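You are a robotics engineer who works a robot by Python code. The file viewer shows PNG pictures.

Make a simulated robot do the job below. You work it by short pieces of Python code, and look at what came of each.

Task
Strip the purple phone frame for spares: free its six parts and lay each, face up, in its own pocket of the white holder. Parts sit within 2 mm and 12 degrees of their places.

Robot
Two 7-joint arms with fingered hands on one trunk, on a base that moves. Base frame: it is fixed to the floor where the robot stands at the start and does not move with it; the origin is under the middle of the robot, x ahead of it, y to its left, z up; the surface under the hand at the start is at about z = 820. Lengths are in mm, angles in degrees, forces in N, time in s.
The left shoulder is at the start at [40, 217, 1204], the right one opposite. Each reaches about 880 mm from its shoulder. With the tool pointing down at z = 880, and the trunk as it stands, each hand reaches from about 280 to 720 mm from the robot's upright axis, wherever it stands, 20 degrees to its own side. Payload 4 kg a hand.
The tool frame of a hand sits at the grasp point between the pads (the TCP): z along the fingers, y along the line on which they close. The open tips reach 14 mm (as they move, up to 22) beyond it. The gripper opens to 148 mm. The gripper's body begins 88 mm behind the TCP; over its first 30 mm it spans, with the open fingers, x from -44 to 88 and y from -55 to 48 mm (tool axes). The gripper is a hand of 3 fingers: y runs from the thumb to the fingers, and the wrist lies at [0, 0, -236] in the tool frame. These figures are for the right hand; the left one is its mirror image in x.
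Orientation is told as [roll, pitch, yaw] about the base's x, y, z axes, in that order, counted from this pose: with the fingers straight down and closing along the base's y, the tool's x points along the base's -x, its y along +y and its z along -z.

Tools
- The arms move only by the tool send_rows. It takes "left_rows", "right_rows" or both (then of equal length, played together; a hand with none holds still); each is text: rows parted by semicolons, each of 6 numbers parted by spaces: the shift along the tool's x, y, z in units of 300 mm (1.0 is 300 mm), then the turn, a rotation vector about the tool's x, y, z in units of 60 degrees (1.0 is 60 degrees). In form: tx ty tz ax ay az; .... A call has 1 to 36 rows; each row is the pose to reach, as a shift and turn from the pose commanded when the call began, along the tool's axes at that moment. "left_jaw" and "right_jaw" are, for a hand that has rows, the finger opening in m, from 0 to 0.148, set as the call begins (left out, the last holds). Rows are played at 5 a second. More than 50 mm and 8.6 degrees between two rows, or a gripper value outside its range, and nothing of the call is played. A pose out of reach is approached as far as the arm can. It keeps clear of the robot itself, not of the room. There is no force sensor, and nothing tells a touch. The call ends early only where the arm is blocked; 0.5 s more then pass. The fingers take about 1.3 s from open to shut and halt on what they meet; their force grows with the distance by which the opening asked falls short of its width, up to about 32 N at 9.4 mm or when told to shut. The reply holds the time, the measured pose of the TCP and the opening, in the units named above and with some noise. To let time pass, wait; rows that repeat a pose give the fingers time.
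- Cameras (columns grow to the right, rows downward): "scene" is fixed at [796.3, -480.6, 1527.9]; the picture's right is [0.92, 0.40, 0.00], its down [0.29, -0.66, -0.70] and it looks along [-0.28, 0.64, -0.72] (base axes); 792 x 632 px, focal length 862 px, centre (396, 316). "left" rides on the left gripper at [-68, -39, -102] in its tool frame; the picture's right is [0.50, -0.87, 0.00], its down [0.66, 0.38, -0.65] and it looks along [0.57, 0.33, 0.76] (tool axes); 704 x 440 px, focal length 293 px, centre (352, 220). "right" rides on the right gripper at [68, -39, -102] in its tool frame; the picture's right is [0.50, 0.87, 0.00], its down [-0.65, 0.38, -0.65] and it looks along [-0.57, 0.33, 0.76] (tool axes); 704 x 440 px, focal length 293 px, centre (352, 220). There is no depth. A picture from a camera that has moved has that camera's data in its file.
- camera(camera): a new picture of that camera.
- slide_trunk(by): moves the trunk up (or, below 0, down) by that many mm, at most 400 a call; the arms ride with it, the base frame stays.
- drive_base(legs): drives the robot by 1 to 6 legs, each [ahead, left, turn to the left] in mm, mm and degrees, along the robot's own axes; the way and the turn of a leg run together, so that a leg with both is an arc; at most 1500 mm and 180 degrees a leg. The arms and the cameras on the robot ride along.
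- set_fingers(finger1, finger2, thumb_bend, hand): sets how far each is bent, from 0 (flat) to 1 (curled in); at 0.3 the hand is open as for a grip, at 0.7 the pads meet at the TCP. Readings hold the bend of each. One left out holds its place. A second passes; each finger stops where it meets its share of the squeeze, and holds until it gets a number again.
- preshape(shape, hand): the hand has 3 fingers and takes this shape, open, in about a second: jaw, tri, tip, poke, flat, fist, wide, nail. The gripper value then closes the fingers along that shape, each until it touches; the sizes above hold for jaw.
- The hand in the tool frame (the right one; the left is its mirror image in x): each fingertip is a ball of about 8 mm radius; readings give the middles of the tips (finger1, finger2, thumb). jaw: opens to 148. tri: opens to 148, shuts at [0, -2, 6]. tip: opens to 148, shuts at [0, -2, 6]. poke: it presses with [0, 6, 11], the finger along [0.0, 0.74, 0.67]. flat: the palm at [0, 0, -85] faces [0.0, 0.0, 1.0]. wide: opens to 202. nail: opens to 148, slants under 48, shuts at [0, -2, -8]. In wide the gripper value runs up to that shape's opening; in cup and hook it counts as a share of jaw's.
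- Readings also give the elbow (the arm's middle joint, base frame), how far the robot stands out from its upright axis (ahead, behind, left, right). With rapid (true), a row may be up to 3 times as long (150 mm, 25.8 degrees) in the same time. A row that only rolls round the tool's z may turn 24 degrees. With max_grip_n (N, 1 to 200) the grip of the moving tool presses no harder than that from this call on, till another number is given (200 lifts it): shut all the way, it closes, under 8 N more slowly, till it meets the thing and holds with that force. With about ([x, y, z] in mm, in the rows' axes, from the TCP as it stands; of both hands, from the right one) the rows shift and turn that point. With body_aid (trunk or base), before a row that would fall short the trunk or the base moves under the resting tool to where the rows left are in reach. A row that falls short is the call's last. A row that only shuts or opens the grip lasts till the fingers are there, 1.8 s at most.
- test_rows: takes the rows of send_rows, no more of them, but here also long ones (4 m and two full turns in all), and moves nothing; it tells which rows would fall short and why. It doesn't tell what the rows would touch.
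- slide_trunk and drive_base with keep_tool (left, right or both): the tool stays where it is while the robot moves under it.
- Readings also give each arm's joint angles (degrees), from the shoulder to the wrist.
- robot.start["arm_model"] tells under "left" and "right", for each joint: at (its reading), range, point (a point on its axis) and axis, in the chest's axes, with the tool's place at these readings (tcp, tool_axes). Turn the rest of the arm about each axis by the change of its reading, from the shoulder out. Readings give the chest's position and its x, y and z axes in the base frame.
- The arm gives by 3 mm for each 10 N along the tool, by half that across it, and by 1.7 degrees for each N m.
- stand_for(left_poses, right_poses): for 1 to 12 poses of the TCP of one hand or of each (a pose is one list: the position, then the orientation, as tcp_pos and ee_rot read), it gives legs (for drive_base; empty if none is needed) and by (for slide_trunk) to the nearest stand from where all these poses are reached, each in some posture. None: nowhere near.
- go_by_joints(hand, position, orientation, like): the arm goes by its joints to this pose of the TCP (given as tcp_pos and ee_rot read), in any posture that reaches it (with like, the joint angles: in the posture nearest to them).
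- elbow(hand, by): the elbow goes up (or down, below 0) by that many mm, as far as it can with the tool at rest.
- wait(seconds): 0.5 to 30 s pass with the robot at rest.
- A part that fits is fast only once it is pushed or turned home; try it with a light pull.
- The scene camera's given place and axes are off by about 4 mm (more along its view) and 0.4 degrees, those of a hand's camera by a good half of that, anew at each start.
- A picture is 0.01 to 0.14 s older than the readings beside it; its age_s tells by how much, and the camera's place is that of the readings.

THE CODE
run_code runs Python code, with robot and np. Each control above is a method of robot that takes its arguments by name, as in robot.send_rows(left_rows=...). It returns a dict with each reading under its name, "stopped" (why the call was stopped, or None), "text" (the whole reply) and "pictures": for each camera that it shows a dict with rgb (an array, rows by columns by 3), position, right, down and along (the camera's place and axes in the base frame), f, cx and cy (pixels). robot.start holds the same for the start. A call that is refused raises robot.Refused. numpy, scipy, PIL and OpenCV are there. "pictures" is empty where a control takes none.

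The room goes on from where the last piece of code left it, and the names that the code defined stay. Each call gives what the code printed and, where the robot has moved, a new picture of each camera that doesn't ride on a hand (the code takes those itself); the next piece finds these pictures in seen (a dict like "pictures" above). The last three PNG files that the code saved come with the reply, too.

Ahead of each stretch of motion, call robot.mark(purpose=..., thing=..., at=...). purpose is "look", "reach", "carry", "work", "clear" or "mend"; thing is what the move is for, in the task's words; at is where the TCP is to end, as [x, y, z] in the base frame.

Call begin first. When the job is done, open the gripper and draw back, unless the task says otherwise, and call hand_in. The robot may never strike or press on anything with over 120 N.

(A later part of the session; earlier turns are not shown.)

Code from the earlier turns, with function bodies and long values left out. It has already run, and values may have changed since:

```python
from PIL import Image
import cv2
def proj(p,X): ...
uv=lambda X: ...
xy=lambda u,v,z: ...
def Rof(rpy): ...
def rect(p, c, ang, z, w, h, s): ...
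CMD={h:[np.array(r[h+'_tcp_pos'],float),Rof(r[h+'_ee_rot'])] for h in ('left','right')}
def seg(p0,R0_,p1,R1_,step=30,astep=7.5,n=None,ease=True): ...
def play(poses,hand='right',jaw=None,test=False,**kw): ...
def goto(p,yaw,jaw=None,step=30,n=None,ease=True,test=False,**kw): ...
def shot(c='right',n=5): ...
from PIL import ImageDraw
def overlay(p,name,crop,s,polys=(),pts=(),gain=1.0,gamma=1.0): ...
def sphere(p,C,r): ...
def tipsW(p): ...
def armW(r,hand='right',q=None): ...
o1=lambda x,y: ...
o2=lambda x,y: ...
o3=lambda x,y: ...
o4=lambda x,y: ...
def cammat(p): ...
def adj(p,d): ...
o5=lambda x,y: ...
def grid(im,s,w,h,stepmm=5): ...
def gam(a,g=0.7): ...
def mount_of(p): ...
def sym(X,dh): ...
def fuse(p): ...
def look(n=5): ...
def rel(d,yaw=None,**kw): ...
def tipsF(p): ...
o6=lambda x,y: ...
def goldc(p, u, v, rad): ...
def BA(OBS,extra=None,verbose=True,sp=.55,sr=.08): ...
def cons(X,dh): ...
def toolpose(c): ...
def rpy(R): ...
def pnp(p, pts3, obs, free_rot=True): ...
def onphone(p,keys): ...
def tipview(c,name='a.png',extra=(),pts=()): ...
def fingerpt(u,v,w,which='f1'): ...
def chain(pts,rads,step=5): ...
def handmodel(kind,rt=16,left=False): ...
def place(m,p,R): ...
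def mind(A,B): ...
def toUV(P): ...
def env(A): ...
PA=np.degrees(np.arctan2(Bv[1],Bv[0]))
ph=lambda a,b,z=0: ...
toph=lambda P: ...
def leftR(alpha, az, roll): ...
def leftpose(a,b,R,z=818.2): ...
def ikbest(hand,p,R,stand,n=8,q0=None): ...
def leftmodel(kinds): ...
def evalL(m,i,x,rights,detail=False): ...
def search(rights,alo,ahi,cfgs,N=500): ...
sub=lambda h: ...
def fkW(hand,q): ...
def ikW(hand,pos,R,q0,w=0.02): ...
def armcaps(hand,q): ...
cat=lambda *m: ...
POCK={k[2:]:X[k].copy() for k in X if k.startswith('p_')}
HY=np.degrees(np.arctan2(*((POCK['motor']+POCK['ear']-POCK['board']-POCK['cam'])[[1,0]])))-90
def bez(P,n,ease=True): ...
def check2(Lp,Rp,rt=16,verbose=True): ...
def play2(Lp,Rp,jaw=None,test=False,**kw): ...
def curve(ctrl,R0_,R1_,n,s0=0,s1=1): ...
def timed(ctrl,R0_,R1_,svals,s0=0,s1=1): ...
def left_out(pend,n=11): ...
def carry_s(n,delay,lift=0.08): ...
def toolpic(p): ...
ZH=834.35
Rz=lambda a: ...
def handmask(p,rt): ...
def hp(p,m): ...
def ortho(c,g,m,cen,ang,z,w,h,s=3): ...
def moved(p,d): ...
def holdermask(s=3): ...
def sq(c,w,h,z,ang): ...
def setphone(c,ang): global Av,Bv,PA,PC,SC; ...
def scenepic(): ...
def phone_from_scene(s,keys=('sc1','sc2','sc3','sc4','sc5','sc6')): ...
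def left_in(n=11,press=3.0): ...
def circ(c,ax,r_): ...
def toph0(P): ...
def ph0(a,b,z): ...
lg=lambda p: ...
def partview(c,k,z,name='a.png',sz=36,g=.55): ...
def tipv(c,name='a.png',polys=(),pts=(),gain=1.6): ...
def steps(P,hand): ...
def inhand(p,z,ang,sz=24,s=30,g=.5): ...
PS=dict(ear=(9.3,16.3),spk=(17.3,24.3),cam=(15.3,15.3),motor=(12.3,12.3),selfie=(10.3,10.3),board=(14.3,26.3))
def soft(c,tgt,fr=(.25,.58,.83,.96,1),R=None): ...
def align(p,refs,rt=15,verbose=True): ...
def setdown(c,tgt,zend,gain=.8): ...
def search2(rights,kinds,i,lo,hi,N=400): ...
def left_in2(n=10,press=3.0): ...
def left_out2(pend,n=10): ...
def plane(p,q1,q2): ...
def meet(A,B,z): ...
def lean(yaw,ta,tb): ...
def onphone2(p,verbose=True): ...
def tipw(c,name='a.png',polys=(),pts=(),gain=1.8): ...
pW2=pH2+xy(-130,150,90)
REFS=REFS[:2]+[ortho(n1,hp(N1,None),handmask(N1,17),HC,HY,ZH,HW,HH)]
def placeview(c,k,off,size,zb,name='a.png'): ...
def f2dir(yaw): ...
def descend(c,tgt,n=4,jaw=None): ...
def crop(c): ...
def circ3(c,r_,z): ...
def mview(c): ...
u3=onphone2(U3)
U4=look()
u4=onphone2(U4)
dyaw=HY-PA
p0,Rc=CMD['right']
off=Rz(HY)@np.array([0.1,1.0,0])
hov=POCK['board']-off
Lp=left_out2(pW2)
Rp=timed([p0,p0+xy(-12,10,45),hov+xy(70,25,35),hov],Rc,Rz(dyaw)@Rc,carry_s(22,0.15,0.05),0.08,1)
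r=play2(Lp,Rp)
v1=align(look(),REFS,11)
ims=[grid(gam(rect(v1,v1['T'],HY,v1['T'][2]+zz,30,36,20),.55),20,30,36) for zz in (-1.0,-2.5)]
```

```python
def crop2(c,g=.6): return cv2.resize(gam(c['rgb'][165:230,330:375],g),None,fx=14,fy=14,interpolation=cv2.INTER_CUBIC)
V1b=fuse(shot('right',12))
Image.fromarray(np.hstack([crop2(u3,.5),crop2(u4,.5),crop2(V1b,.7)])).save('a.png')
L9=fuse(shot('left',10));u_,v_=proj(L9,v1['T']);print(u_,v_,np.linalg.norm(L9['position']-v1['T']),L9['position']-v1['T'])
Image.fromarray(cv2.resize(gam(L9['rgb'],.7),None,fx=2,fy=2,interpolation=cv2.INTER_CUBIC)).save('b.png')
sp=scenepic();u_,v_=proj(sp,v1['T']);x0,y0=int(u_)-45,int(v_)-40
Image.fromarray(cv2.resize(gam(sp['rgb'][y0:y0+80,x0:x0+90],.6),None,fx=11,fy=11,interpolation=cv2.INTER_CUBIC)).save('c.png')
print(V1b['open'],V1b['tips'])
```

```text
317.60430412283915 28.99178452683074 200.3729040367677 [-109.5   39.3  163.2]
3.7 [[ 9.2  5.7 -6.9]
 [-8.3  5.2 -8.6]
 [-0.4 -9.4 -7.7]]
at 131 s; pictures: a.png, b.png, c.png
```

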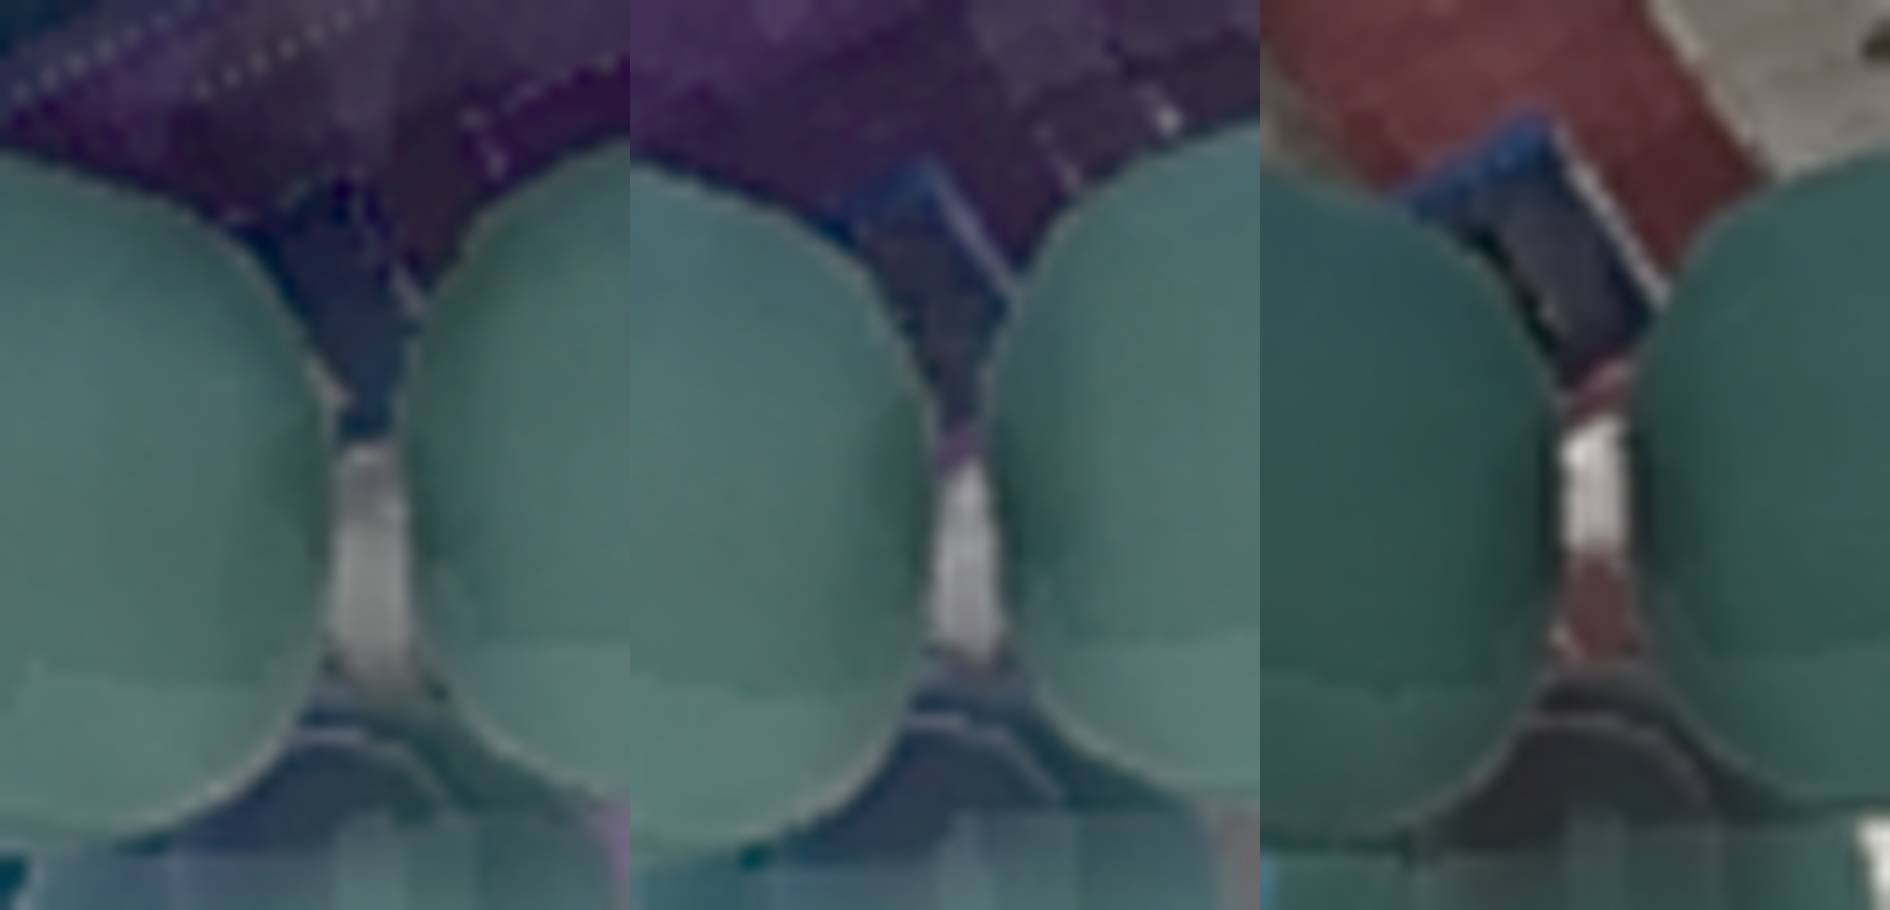

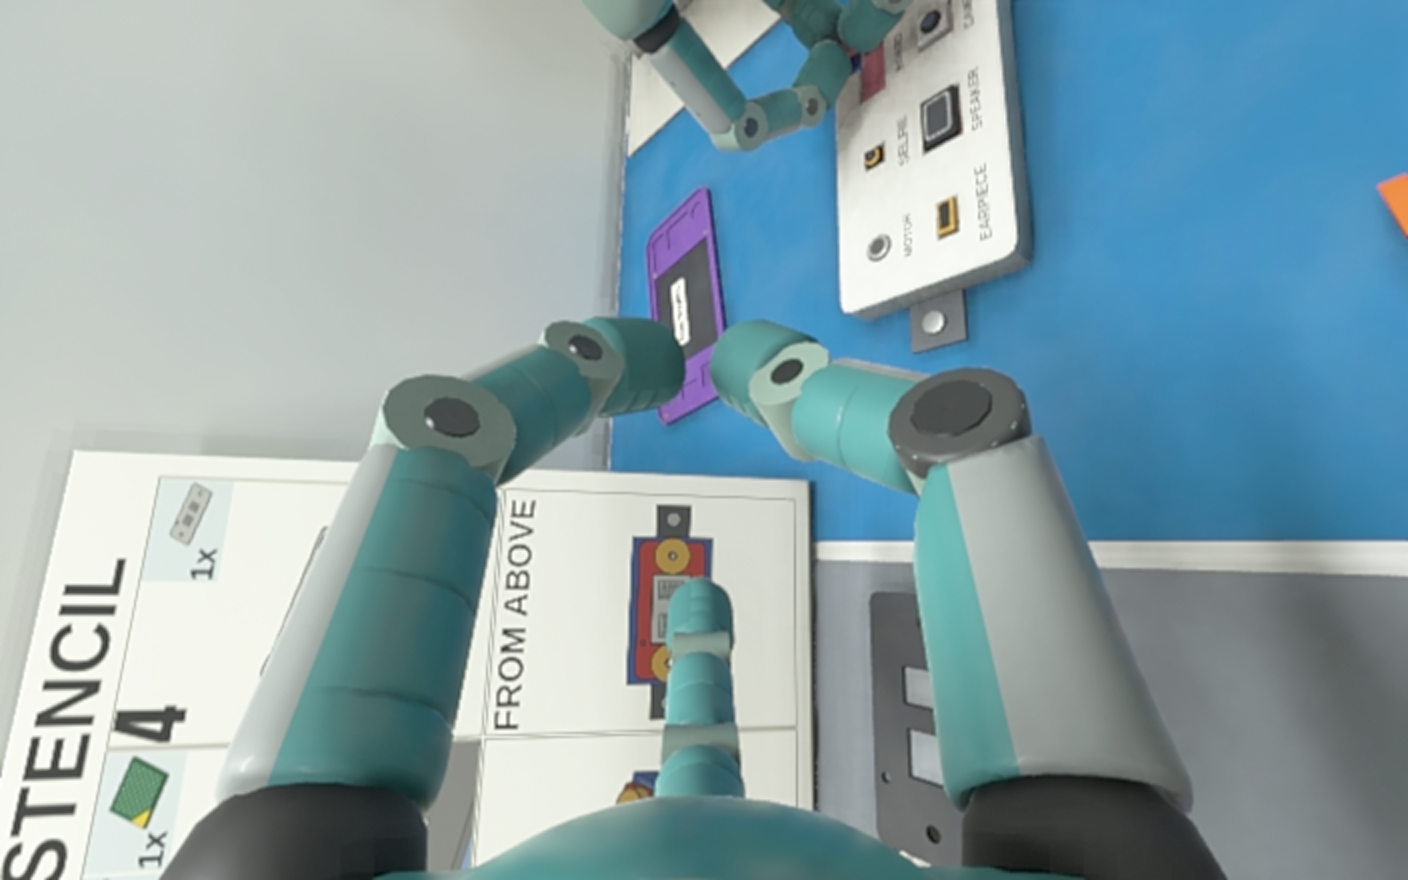

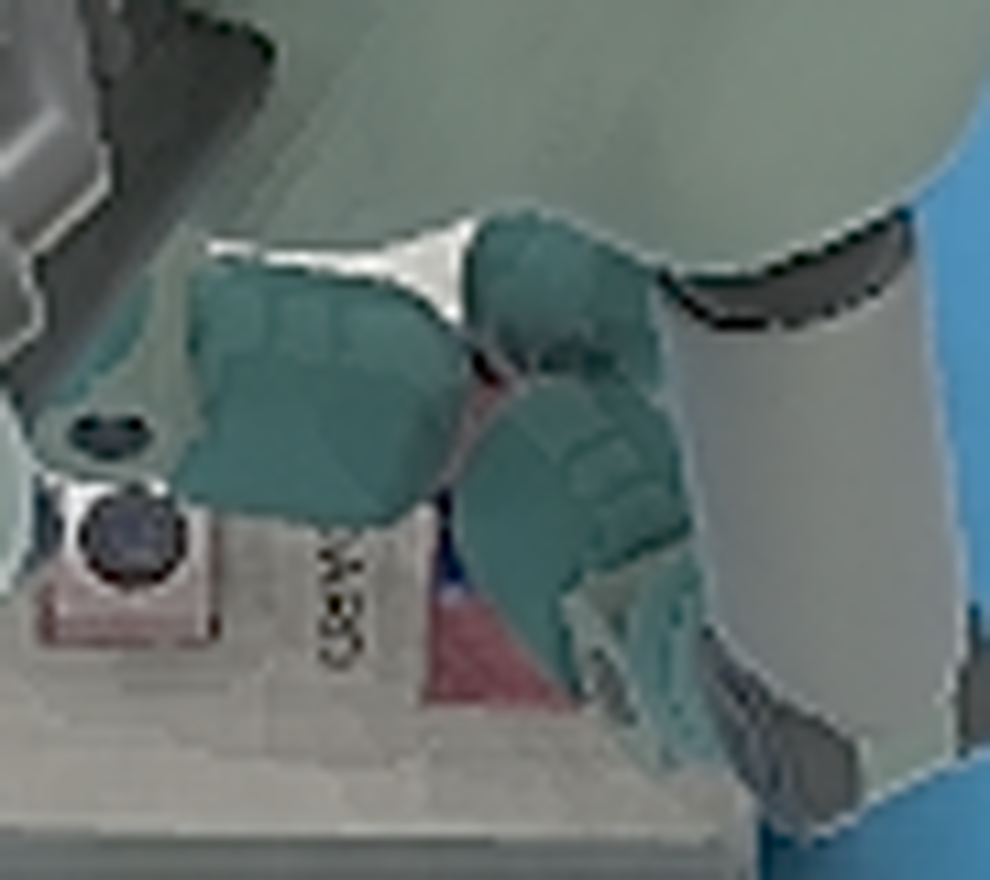

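```python
v1b=align(V1b,REFS,11)
def pk(c,z=ZH,g=.7,w=36,h=60,s=14):
    im=Image.fromarray(grid(gam(rect(c,POCK['board'],HY,z,w,h,s),g),s,w,h));d=ImageDraw.Draw(im)
    a,b=PS['board'];d.rectangle([(w/2-a/2)*s,(h/2-b/2)*s,(w/2+a/2)*s,(h/2+b/2)*s],outline='yellow');return np.array(im)
Image.fromarray(np.hstack([pk(L9),pk(sp),pk(v1b)])).save('a.png')
for c in (L9,sp,v1b): print((Rz(-HY)@(c['position']-POCK['board'])).round(1))
print(Rz(-HY)@(v1b['T']-POCK['board']))
u_,v_=proj(L9,POCK['board']);print(u_,v_)
Image.fromarray(cv2.resize(gam(L9['rgb'][0:70,395:475],.6),None,fx=14,fy=14,interpolation=cv2.INTER_CUBIC)).save('b.png')
```

```text
coarse [-0.4 -0.9  0.   0. ]
align [ 0.03  0.14 -0.32  0.03] T [ 633.23 -100.9   854.47] corr [0.87, 0.95, 0.84] [2045, 718, 855]
[-86.3  78.4 183.3]
[  -1.  -411.7  691.1]
[-40.5 -69.3 122.1]
[-1.  -0.7 20.1]
334.9270221638387 37.90359208336693
at 131 s; pictures: a.png, b.png
```

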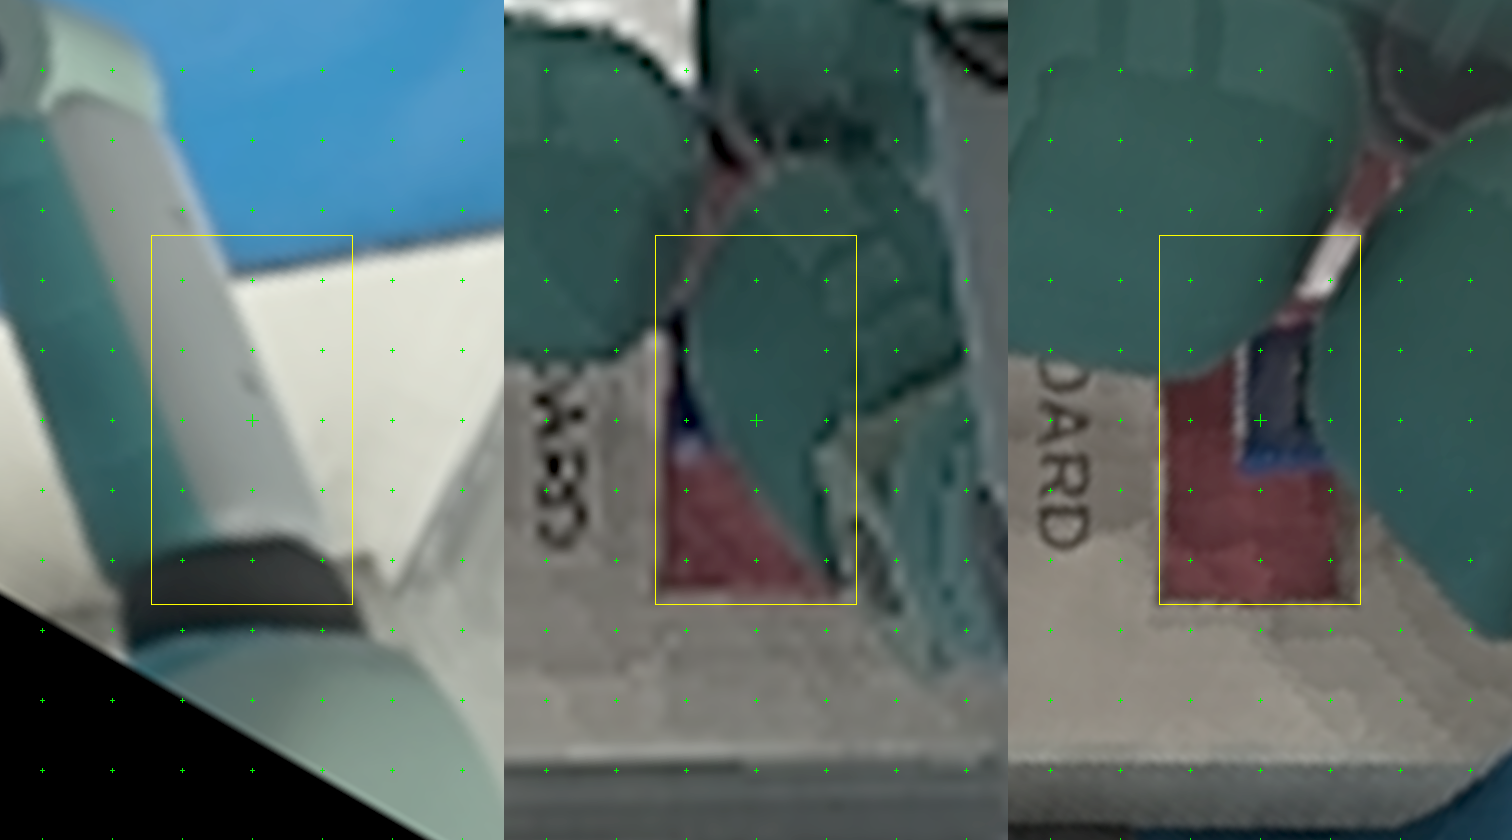

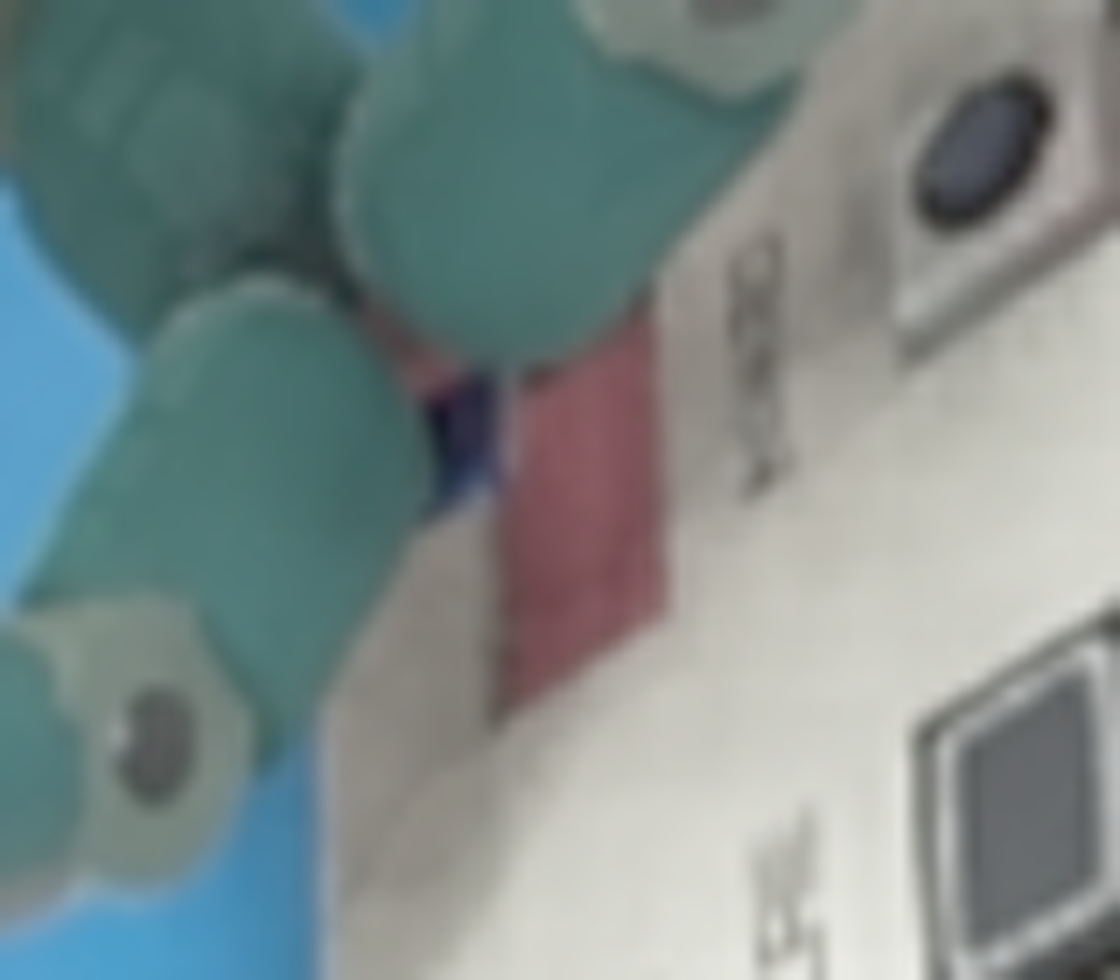

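```python
L9=shot('left',10)
def pk(c,z=ZH,g=.7,w=50,h=60,s=14):
    im=Image.fromarray(grid(gam(rect(c,POCK['board'],HY,z,w,h,s),g),s,w,h));d=ImageDraw.Draw(im)
    a,b=PS['board'];d.rectangle([(w/2-a/2)*s,(h/2-b/2)*s,(w/2+a/2)*s,(h/2+b/2)*s],outline='yellow');return np.array(im)
print((Rz(-HY)@(L9['position']-POCK['board'])).round(1))
im=Image.fromarray(gam(rect(L9,POCK['selfie']+xy(-15,0,0),HY,ZH,80,140,6),.8));d_=ImageDraw.Draw(im)
for k in POCK:
    q_=Rz(-HY)@(POCK[k]-POCK['selfie']-xy(-15,0,0));a,b=PS[k]
    d_.rectangle([(40+q_[0]-a/2)*6,(70-q_[1]-b/2)*6,(40+q_[0]+a/2)*6,(70-q_[1]+b/2)*6],outline='yellow')
Image.fromarray(np.hstack([pk(L9),np.array(im)])).save('a.png')
```

```text
[-131.   218.   208.2]
at 131 s; pictures: a.png
```

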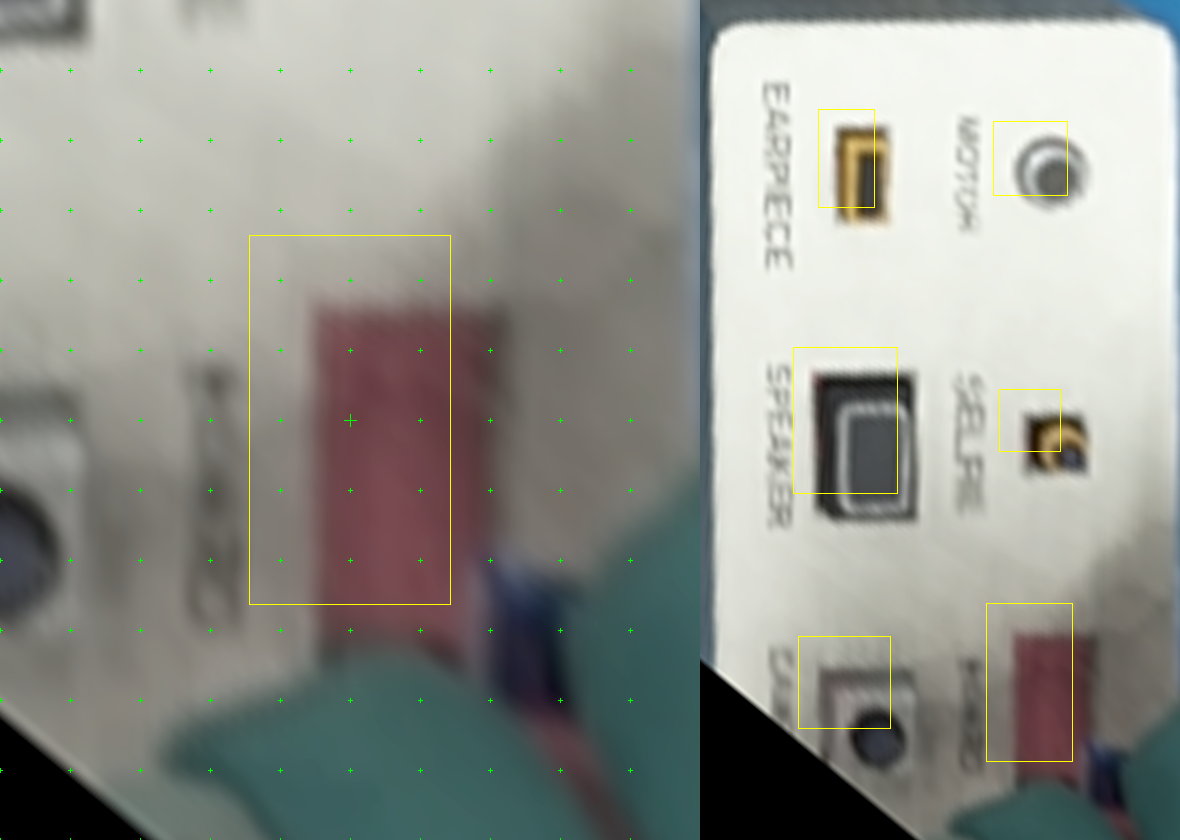

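```python
off=Rz(HY)@np.array([0.6,0.65,0])
tgt=POCK['board']-off;tgt[2]=841.4
r=soft(v1b,tgt,(.3,.68,.92,1))
v2=align(look(),REFS,11)
placeview(v2,'board',off,(12,24),-4.8)
L10=shot('left',10);sp=scenepic()
Image.fromarray(np.hstack([pk(L10,w=36,h=50),pk(sp,w=30,h=50),pk(v2,w=30,h=50)])).save('b.png')
print(Rz(-HY)@(v2['T']-POCK['board']),r['right_opening'],CMD['right'][0],(Rz(-HY)@(v2['position']-POCK['board'])).round(1))
```

```text
coarse [0.6 0.3 0.  0. ]
align [-0.07 -0.01 -0.01  0.02] T [ 632.75 -100.18  841.21] corr [0.88, 0.94, 0.89] [2119, 622, 884]
[-1.2  0.1  6.9] 4.1 [ 634.5 -100.6  840.3] [-40.6 -68.5 108.9]
at 132 s; pictures: scene, a.png, b.png
```

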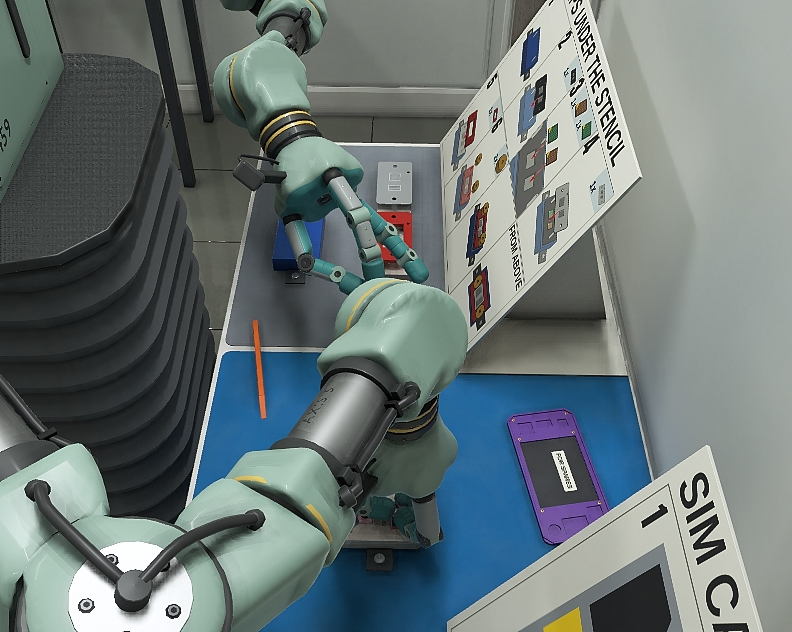

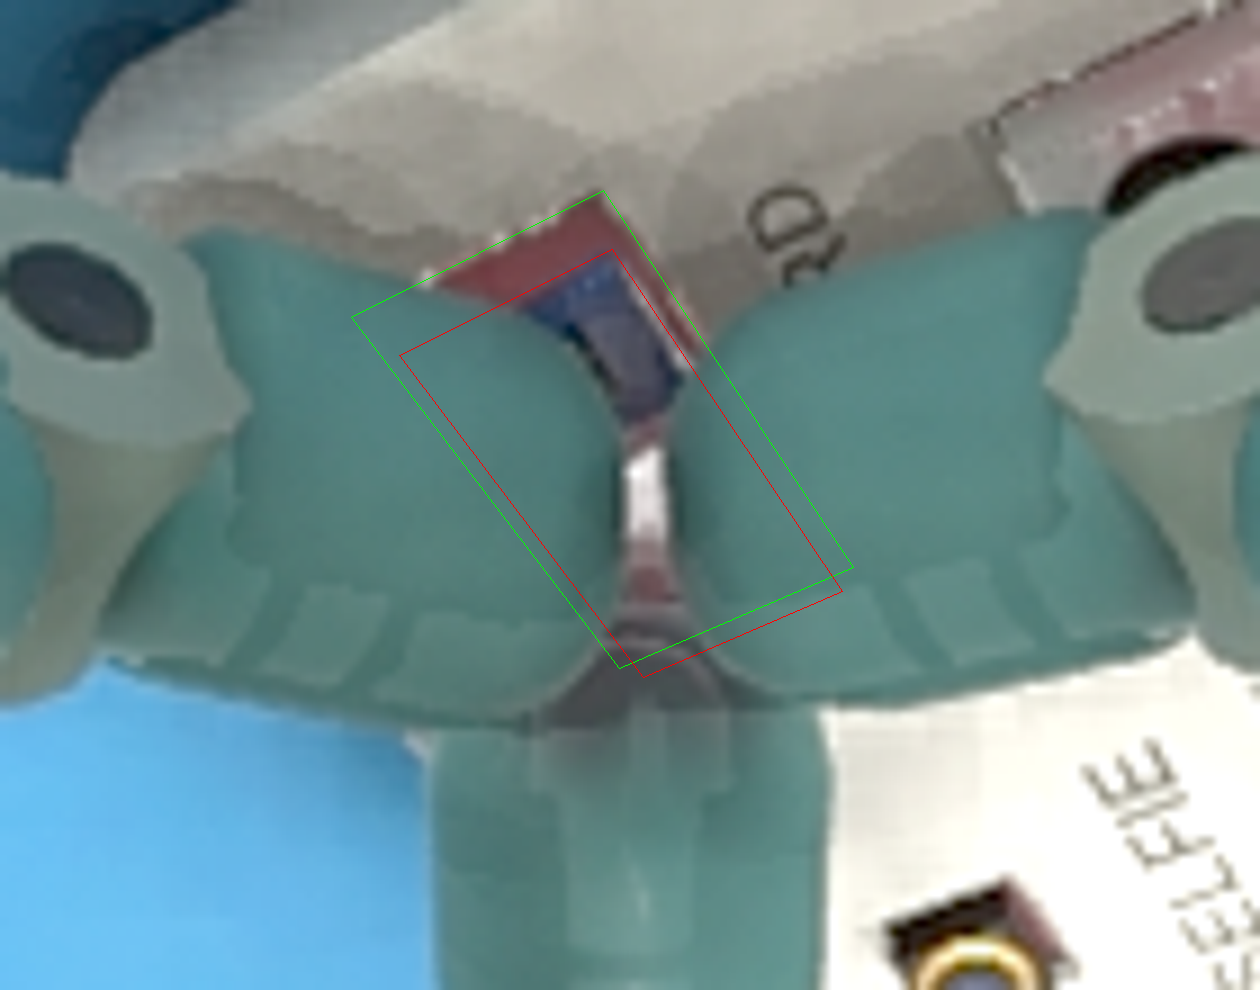

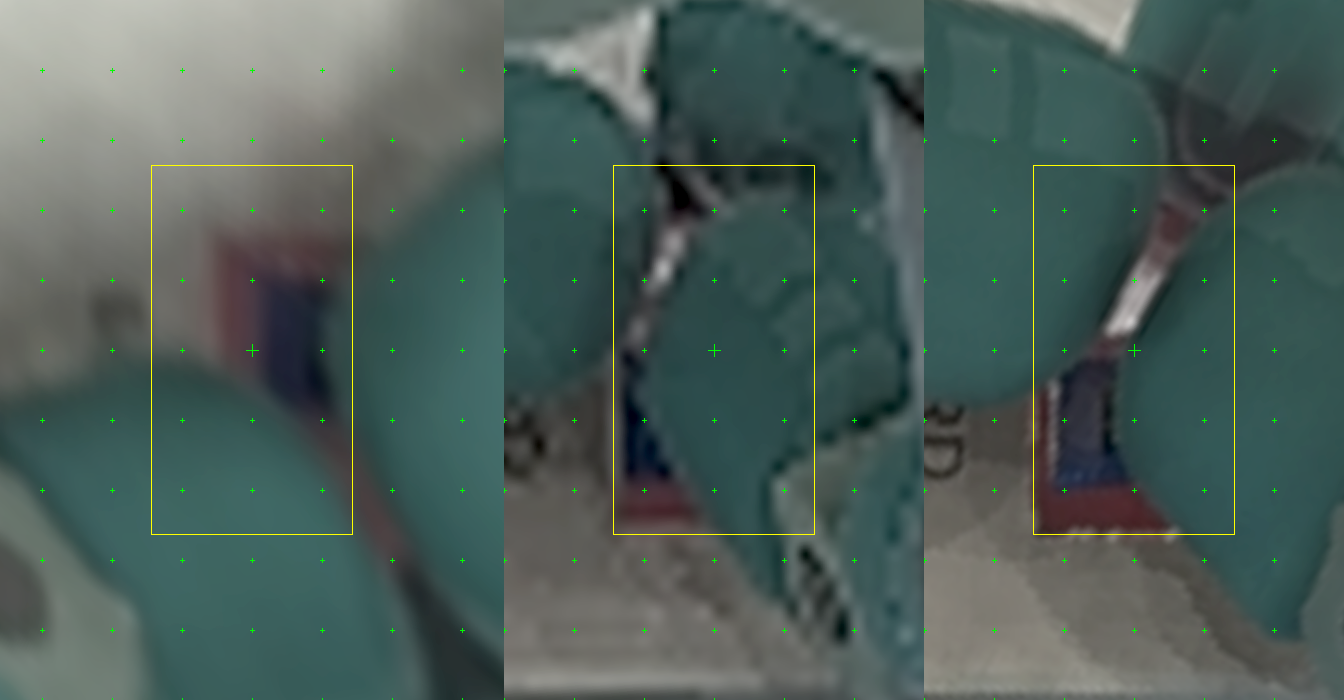

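```python
r=setdown(v2,tgt,836.4,.85)
v3=align(look(),REFS,11)
placeview(v3,'board',off,(12,24),-4.8)
L10=shot('left',10);sp=scenepic()
Image.fromarray(np.hstack([pk(L10,w=36,h=50),pk(sp,w=30,h=50),pk(v3,w=30,h=50)])).save('b.png')
print(Rz(-HY)@(v3['T']-POCK['board']),r['right_opening'],CMD['right'][0],r['right_tcp_pos'])
```

```text
coarse [-0.2 -0.4  0.8  0. ]
align [-0.1   0.32 -0.24  0.03] T [ 633.81 -101.06  837.31] corr [0.88, 0.92, 0.89] [2101, 637, 960]
[-0.5 -1.1  3. ] 4.0 [ 635.2 -101.   835.5] [634.2, -100.8, 837.6]
at 133 s; pictures: scene, a.png, b.png
```

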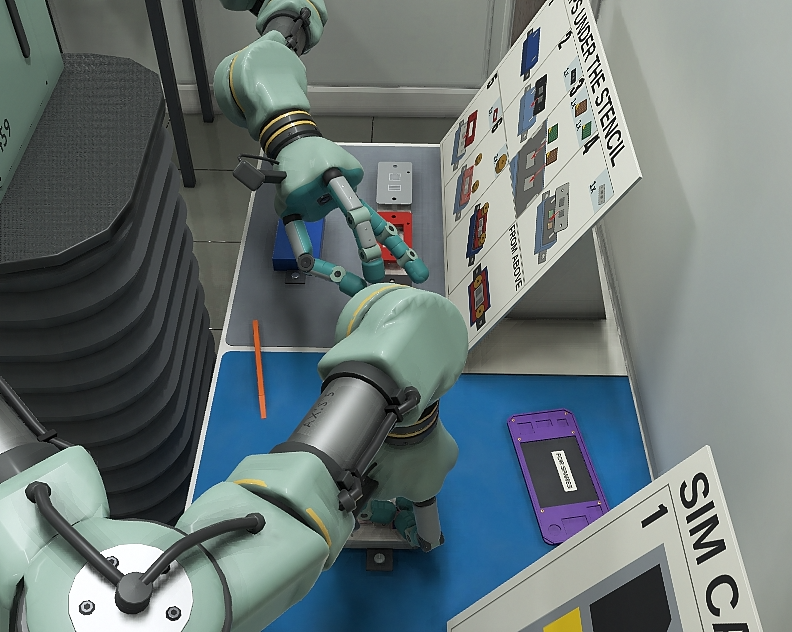

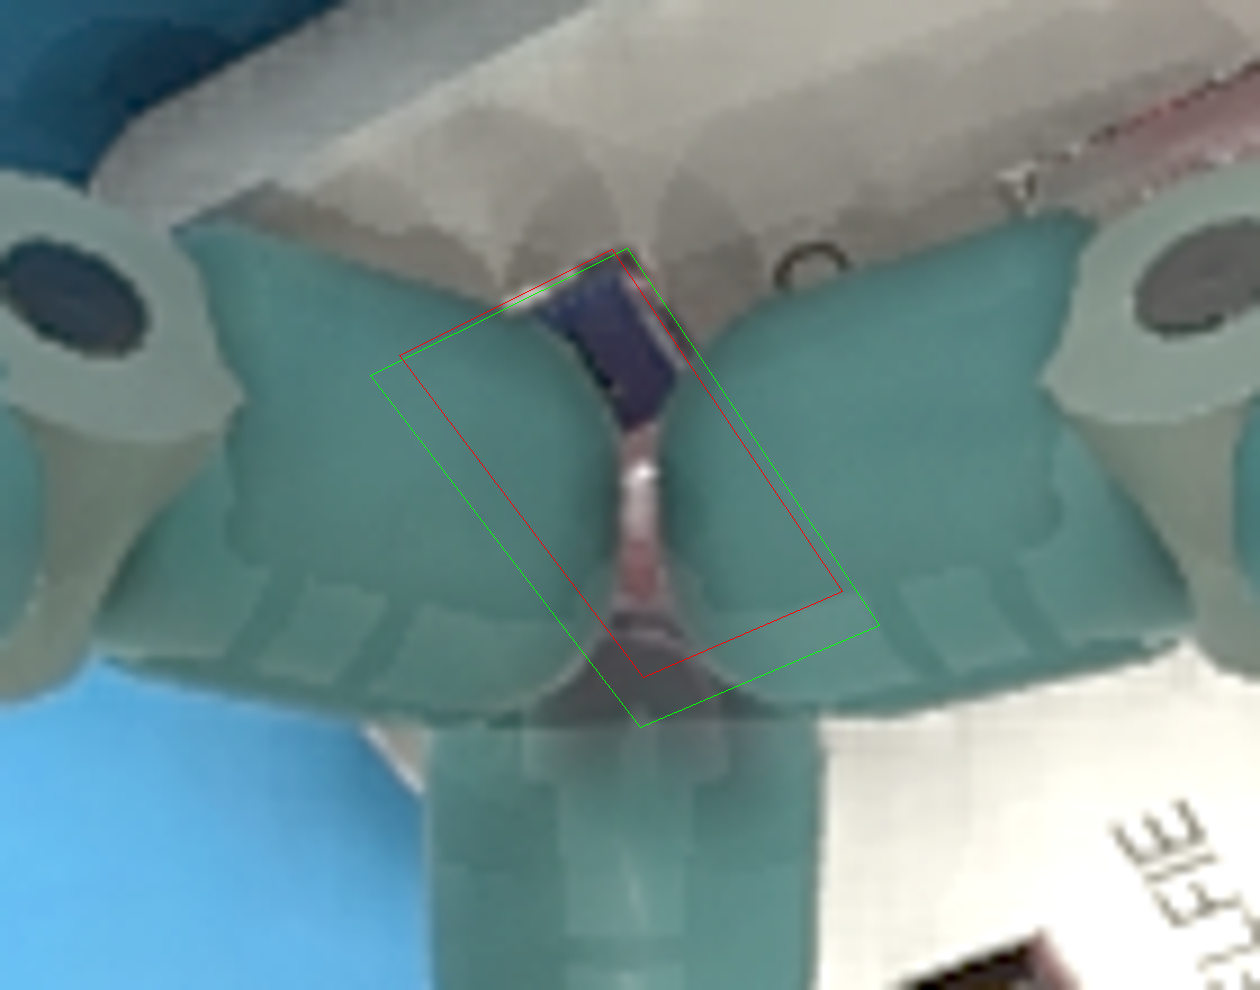

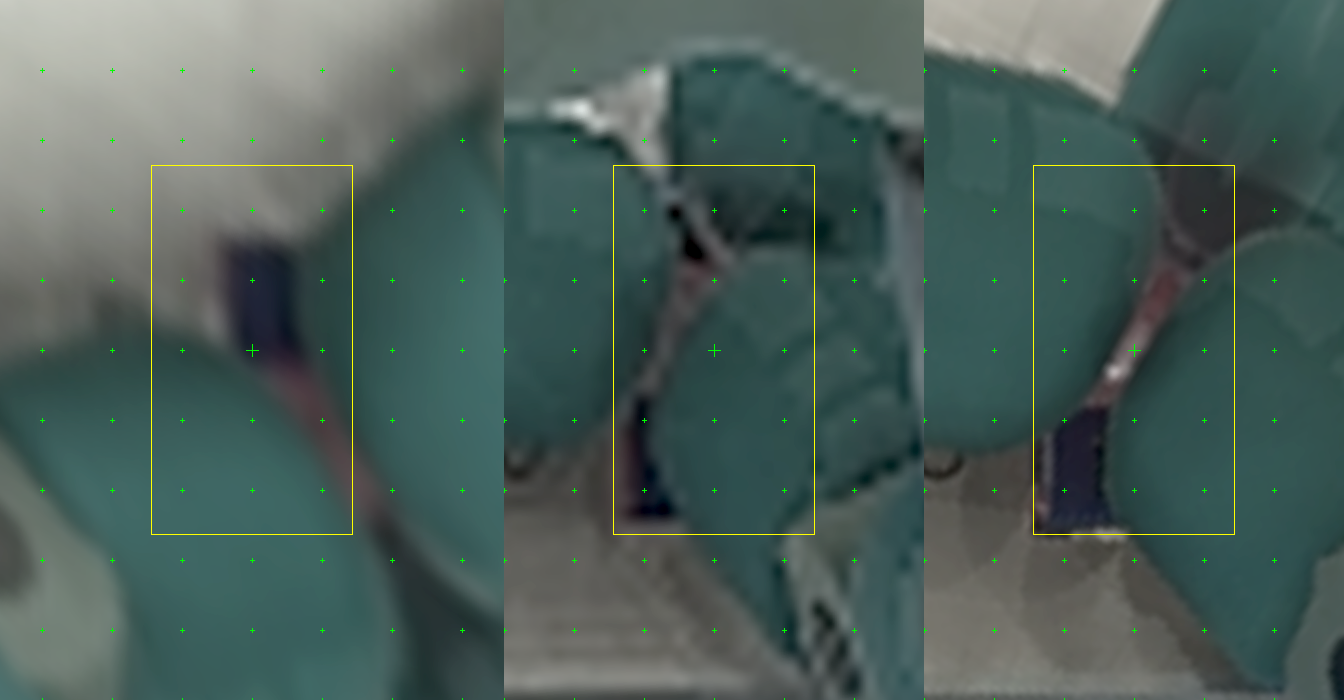

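```python
robot.mark(purpose='clear',thing='board',at=[float(x) for x in v3['T']])
r=play([tuple(CMD['right'])],jaw=16)
v4=align(look(),REFS,15)
tipw(v4,'a.png',[(sq(POCK['board'],*PS['board'],ZH,HY),'lime')],gain=1.5)
L10=shot('left',10);sp=scenepic()
Image.fromarray(np.hstack([pk(L10,w=36,h=50),pk(sp,w=30,h=50),pk(v4,w=30,h=50)])).save('b.png')
print(Rz(-HY)@(v4['T']-POCK['board']),r['right_opening'],CMD['right'][0],r['right_tcp_pos'])
```

```text
coarse [-0.2 -0.4  0.8  0. ]
align [-0.13  0.27 -0.27  0.03] T [ 633.66 -101.2   837.18] corr [0.88, 0.92, 0.9] [2281, 673, 1014]
[-0.7 -1.2  2.8] 15.3 [ 635.2 -101.   835.5] [634.1, -100.9, 837.5]
at 134 s; pictures: scene, a.png, b.png
```

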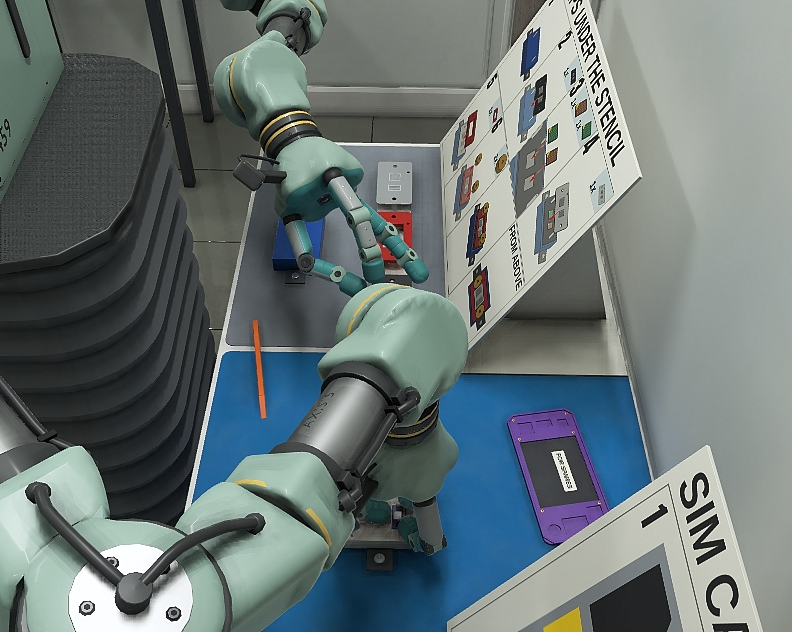

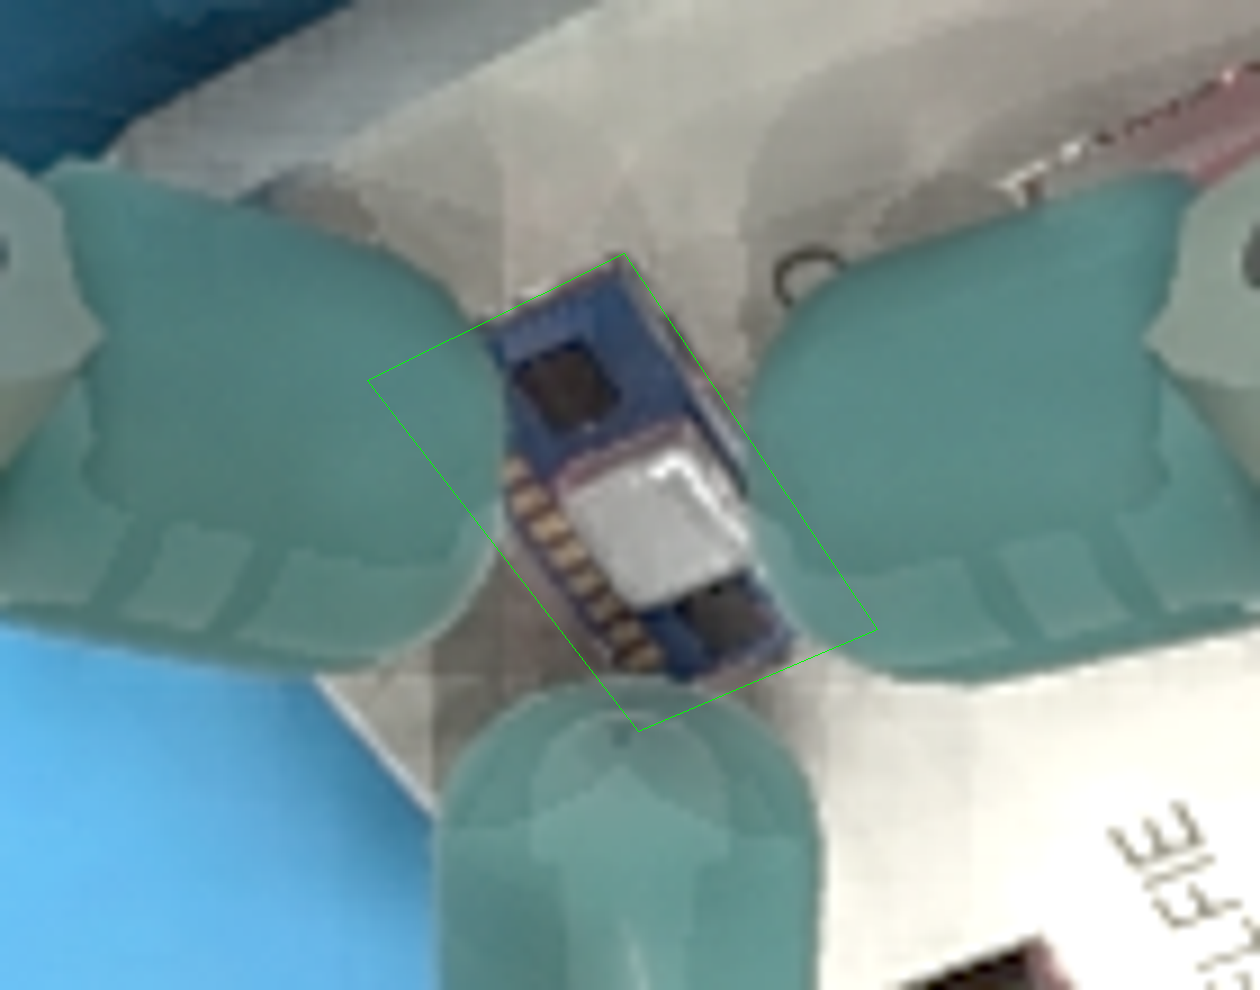

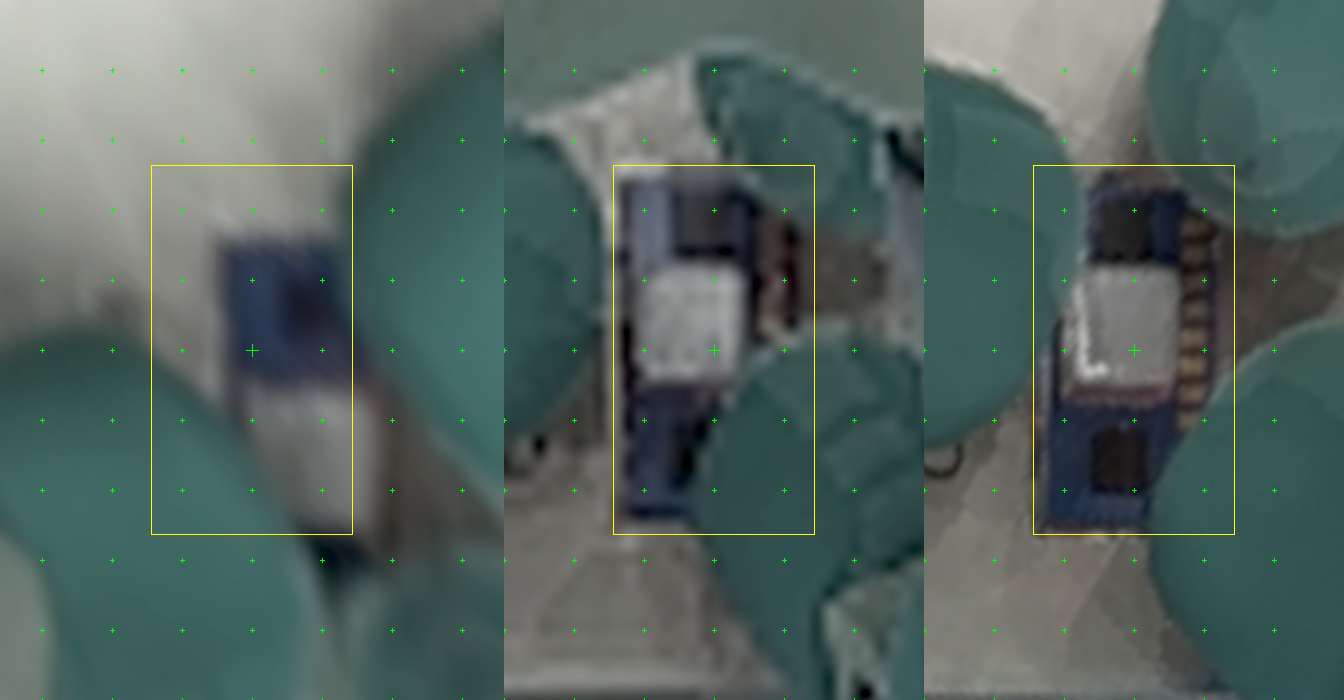

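```python
p0,Rc=CMD['right']
pEnd=xy(450,-375,950)
robot.mark(purpose='clear',thing='board',at=[float(x) for x in pEnd])
r=play([(p0+[0,0,z_],Rc) for z_ in (5,16,28,36)])
w1=align(fuse(shot('right',10)),REFS,15)
Image.fromarray(cv2.resize(gam(w1['rgb'],.75),None,fx=2,fy=2,interpolation=cv2.INTER_CUBIC)).save('a.png')
def pkk(c,k,z=ZH,g=.7,w=26,h=34,s=20):
    im=Image.fromarray(grid(gam(rect(c,POCK[k],HY,z,w,h,s),g),s,w,h));d=ImageDraw.Draw(im)
    a,b=PS[k];d.rectangle([(w/2-a/2)*s,(h/2-b/2)*s,(w/2+a/2)*s,(h/2+b/2)*s],outline='yellow');return np.array(im)
Image.fromarray(np.hstack([pkk(v4,'board'),pkk(w1,'board'),pkk(w1,'cam')])).save('b.png')
print((Rz(-HY)@(w1['position']-POCK['board'])).round(1))
```

```text
coarse [ 0.4  0.9 -0.8  0. ]
align [ 0.06 -0.42  0.69 -0.01] T [ 633.38 -100.22  872.52] corr [0.9, 0.96, 0.94] [1879, 1051, 902]
[-40.  -68.8 140.2]
at 135 s; pictures: scene, a.png, b.png
```

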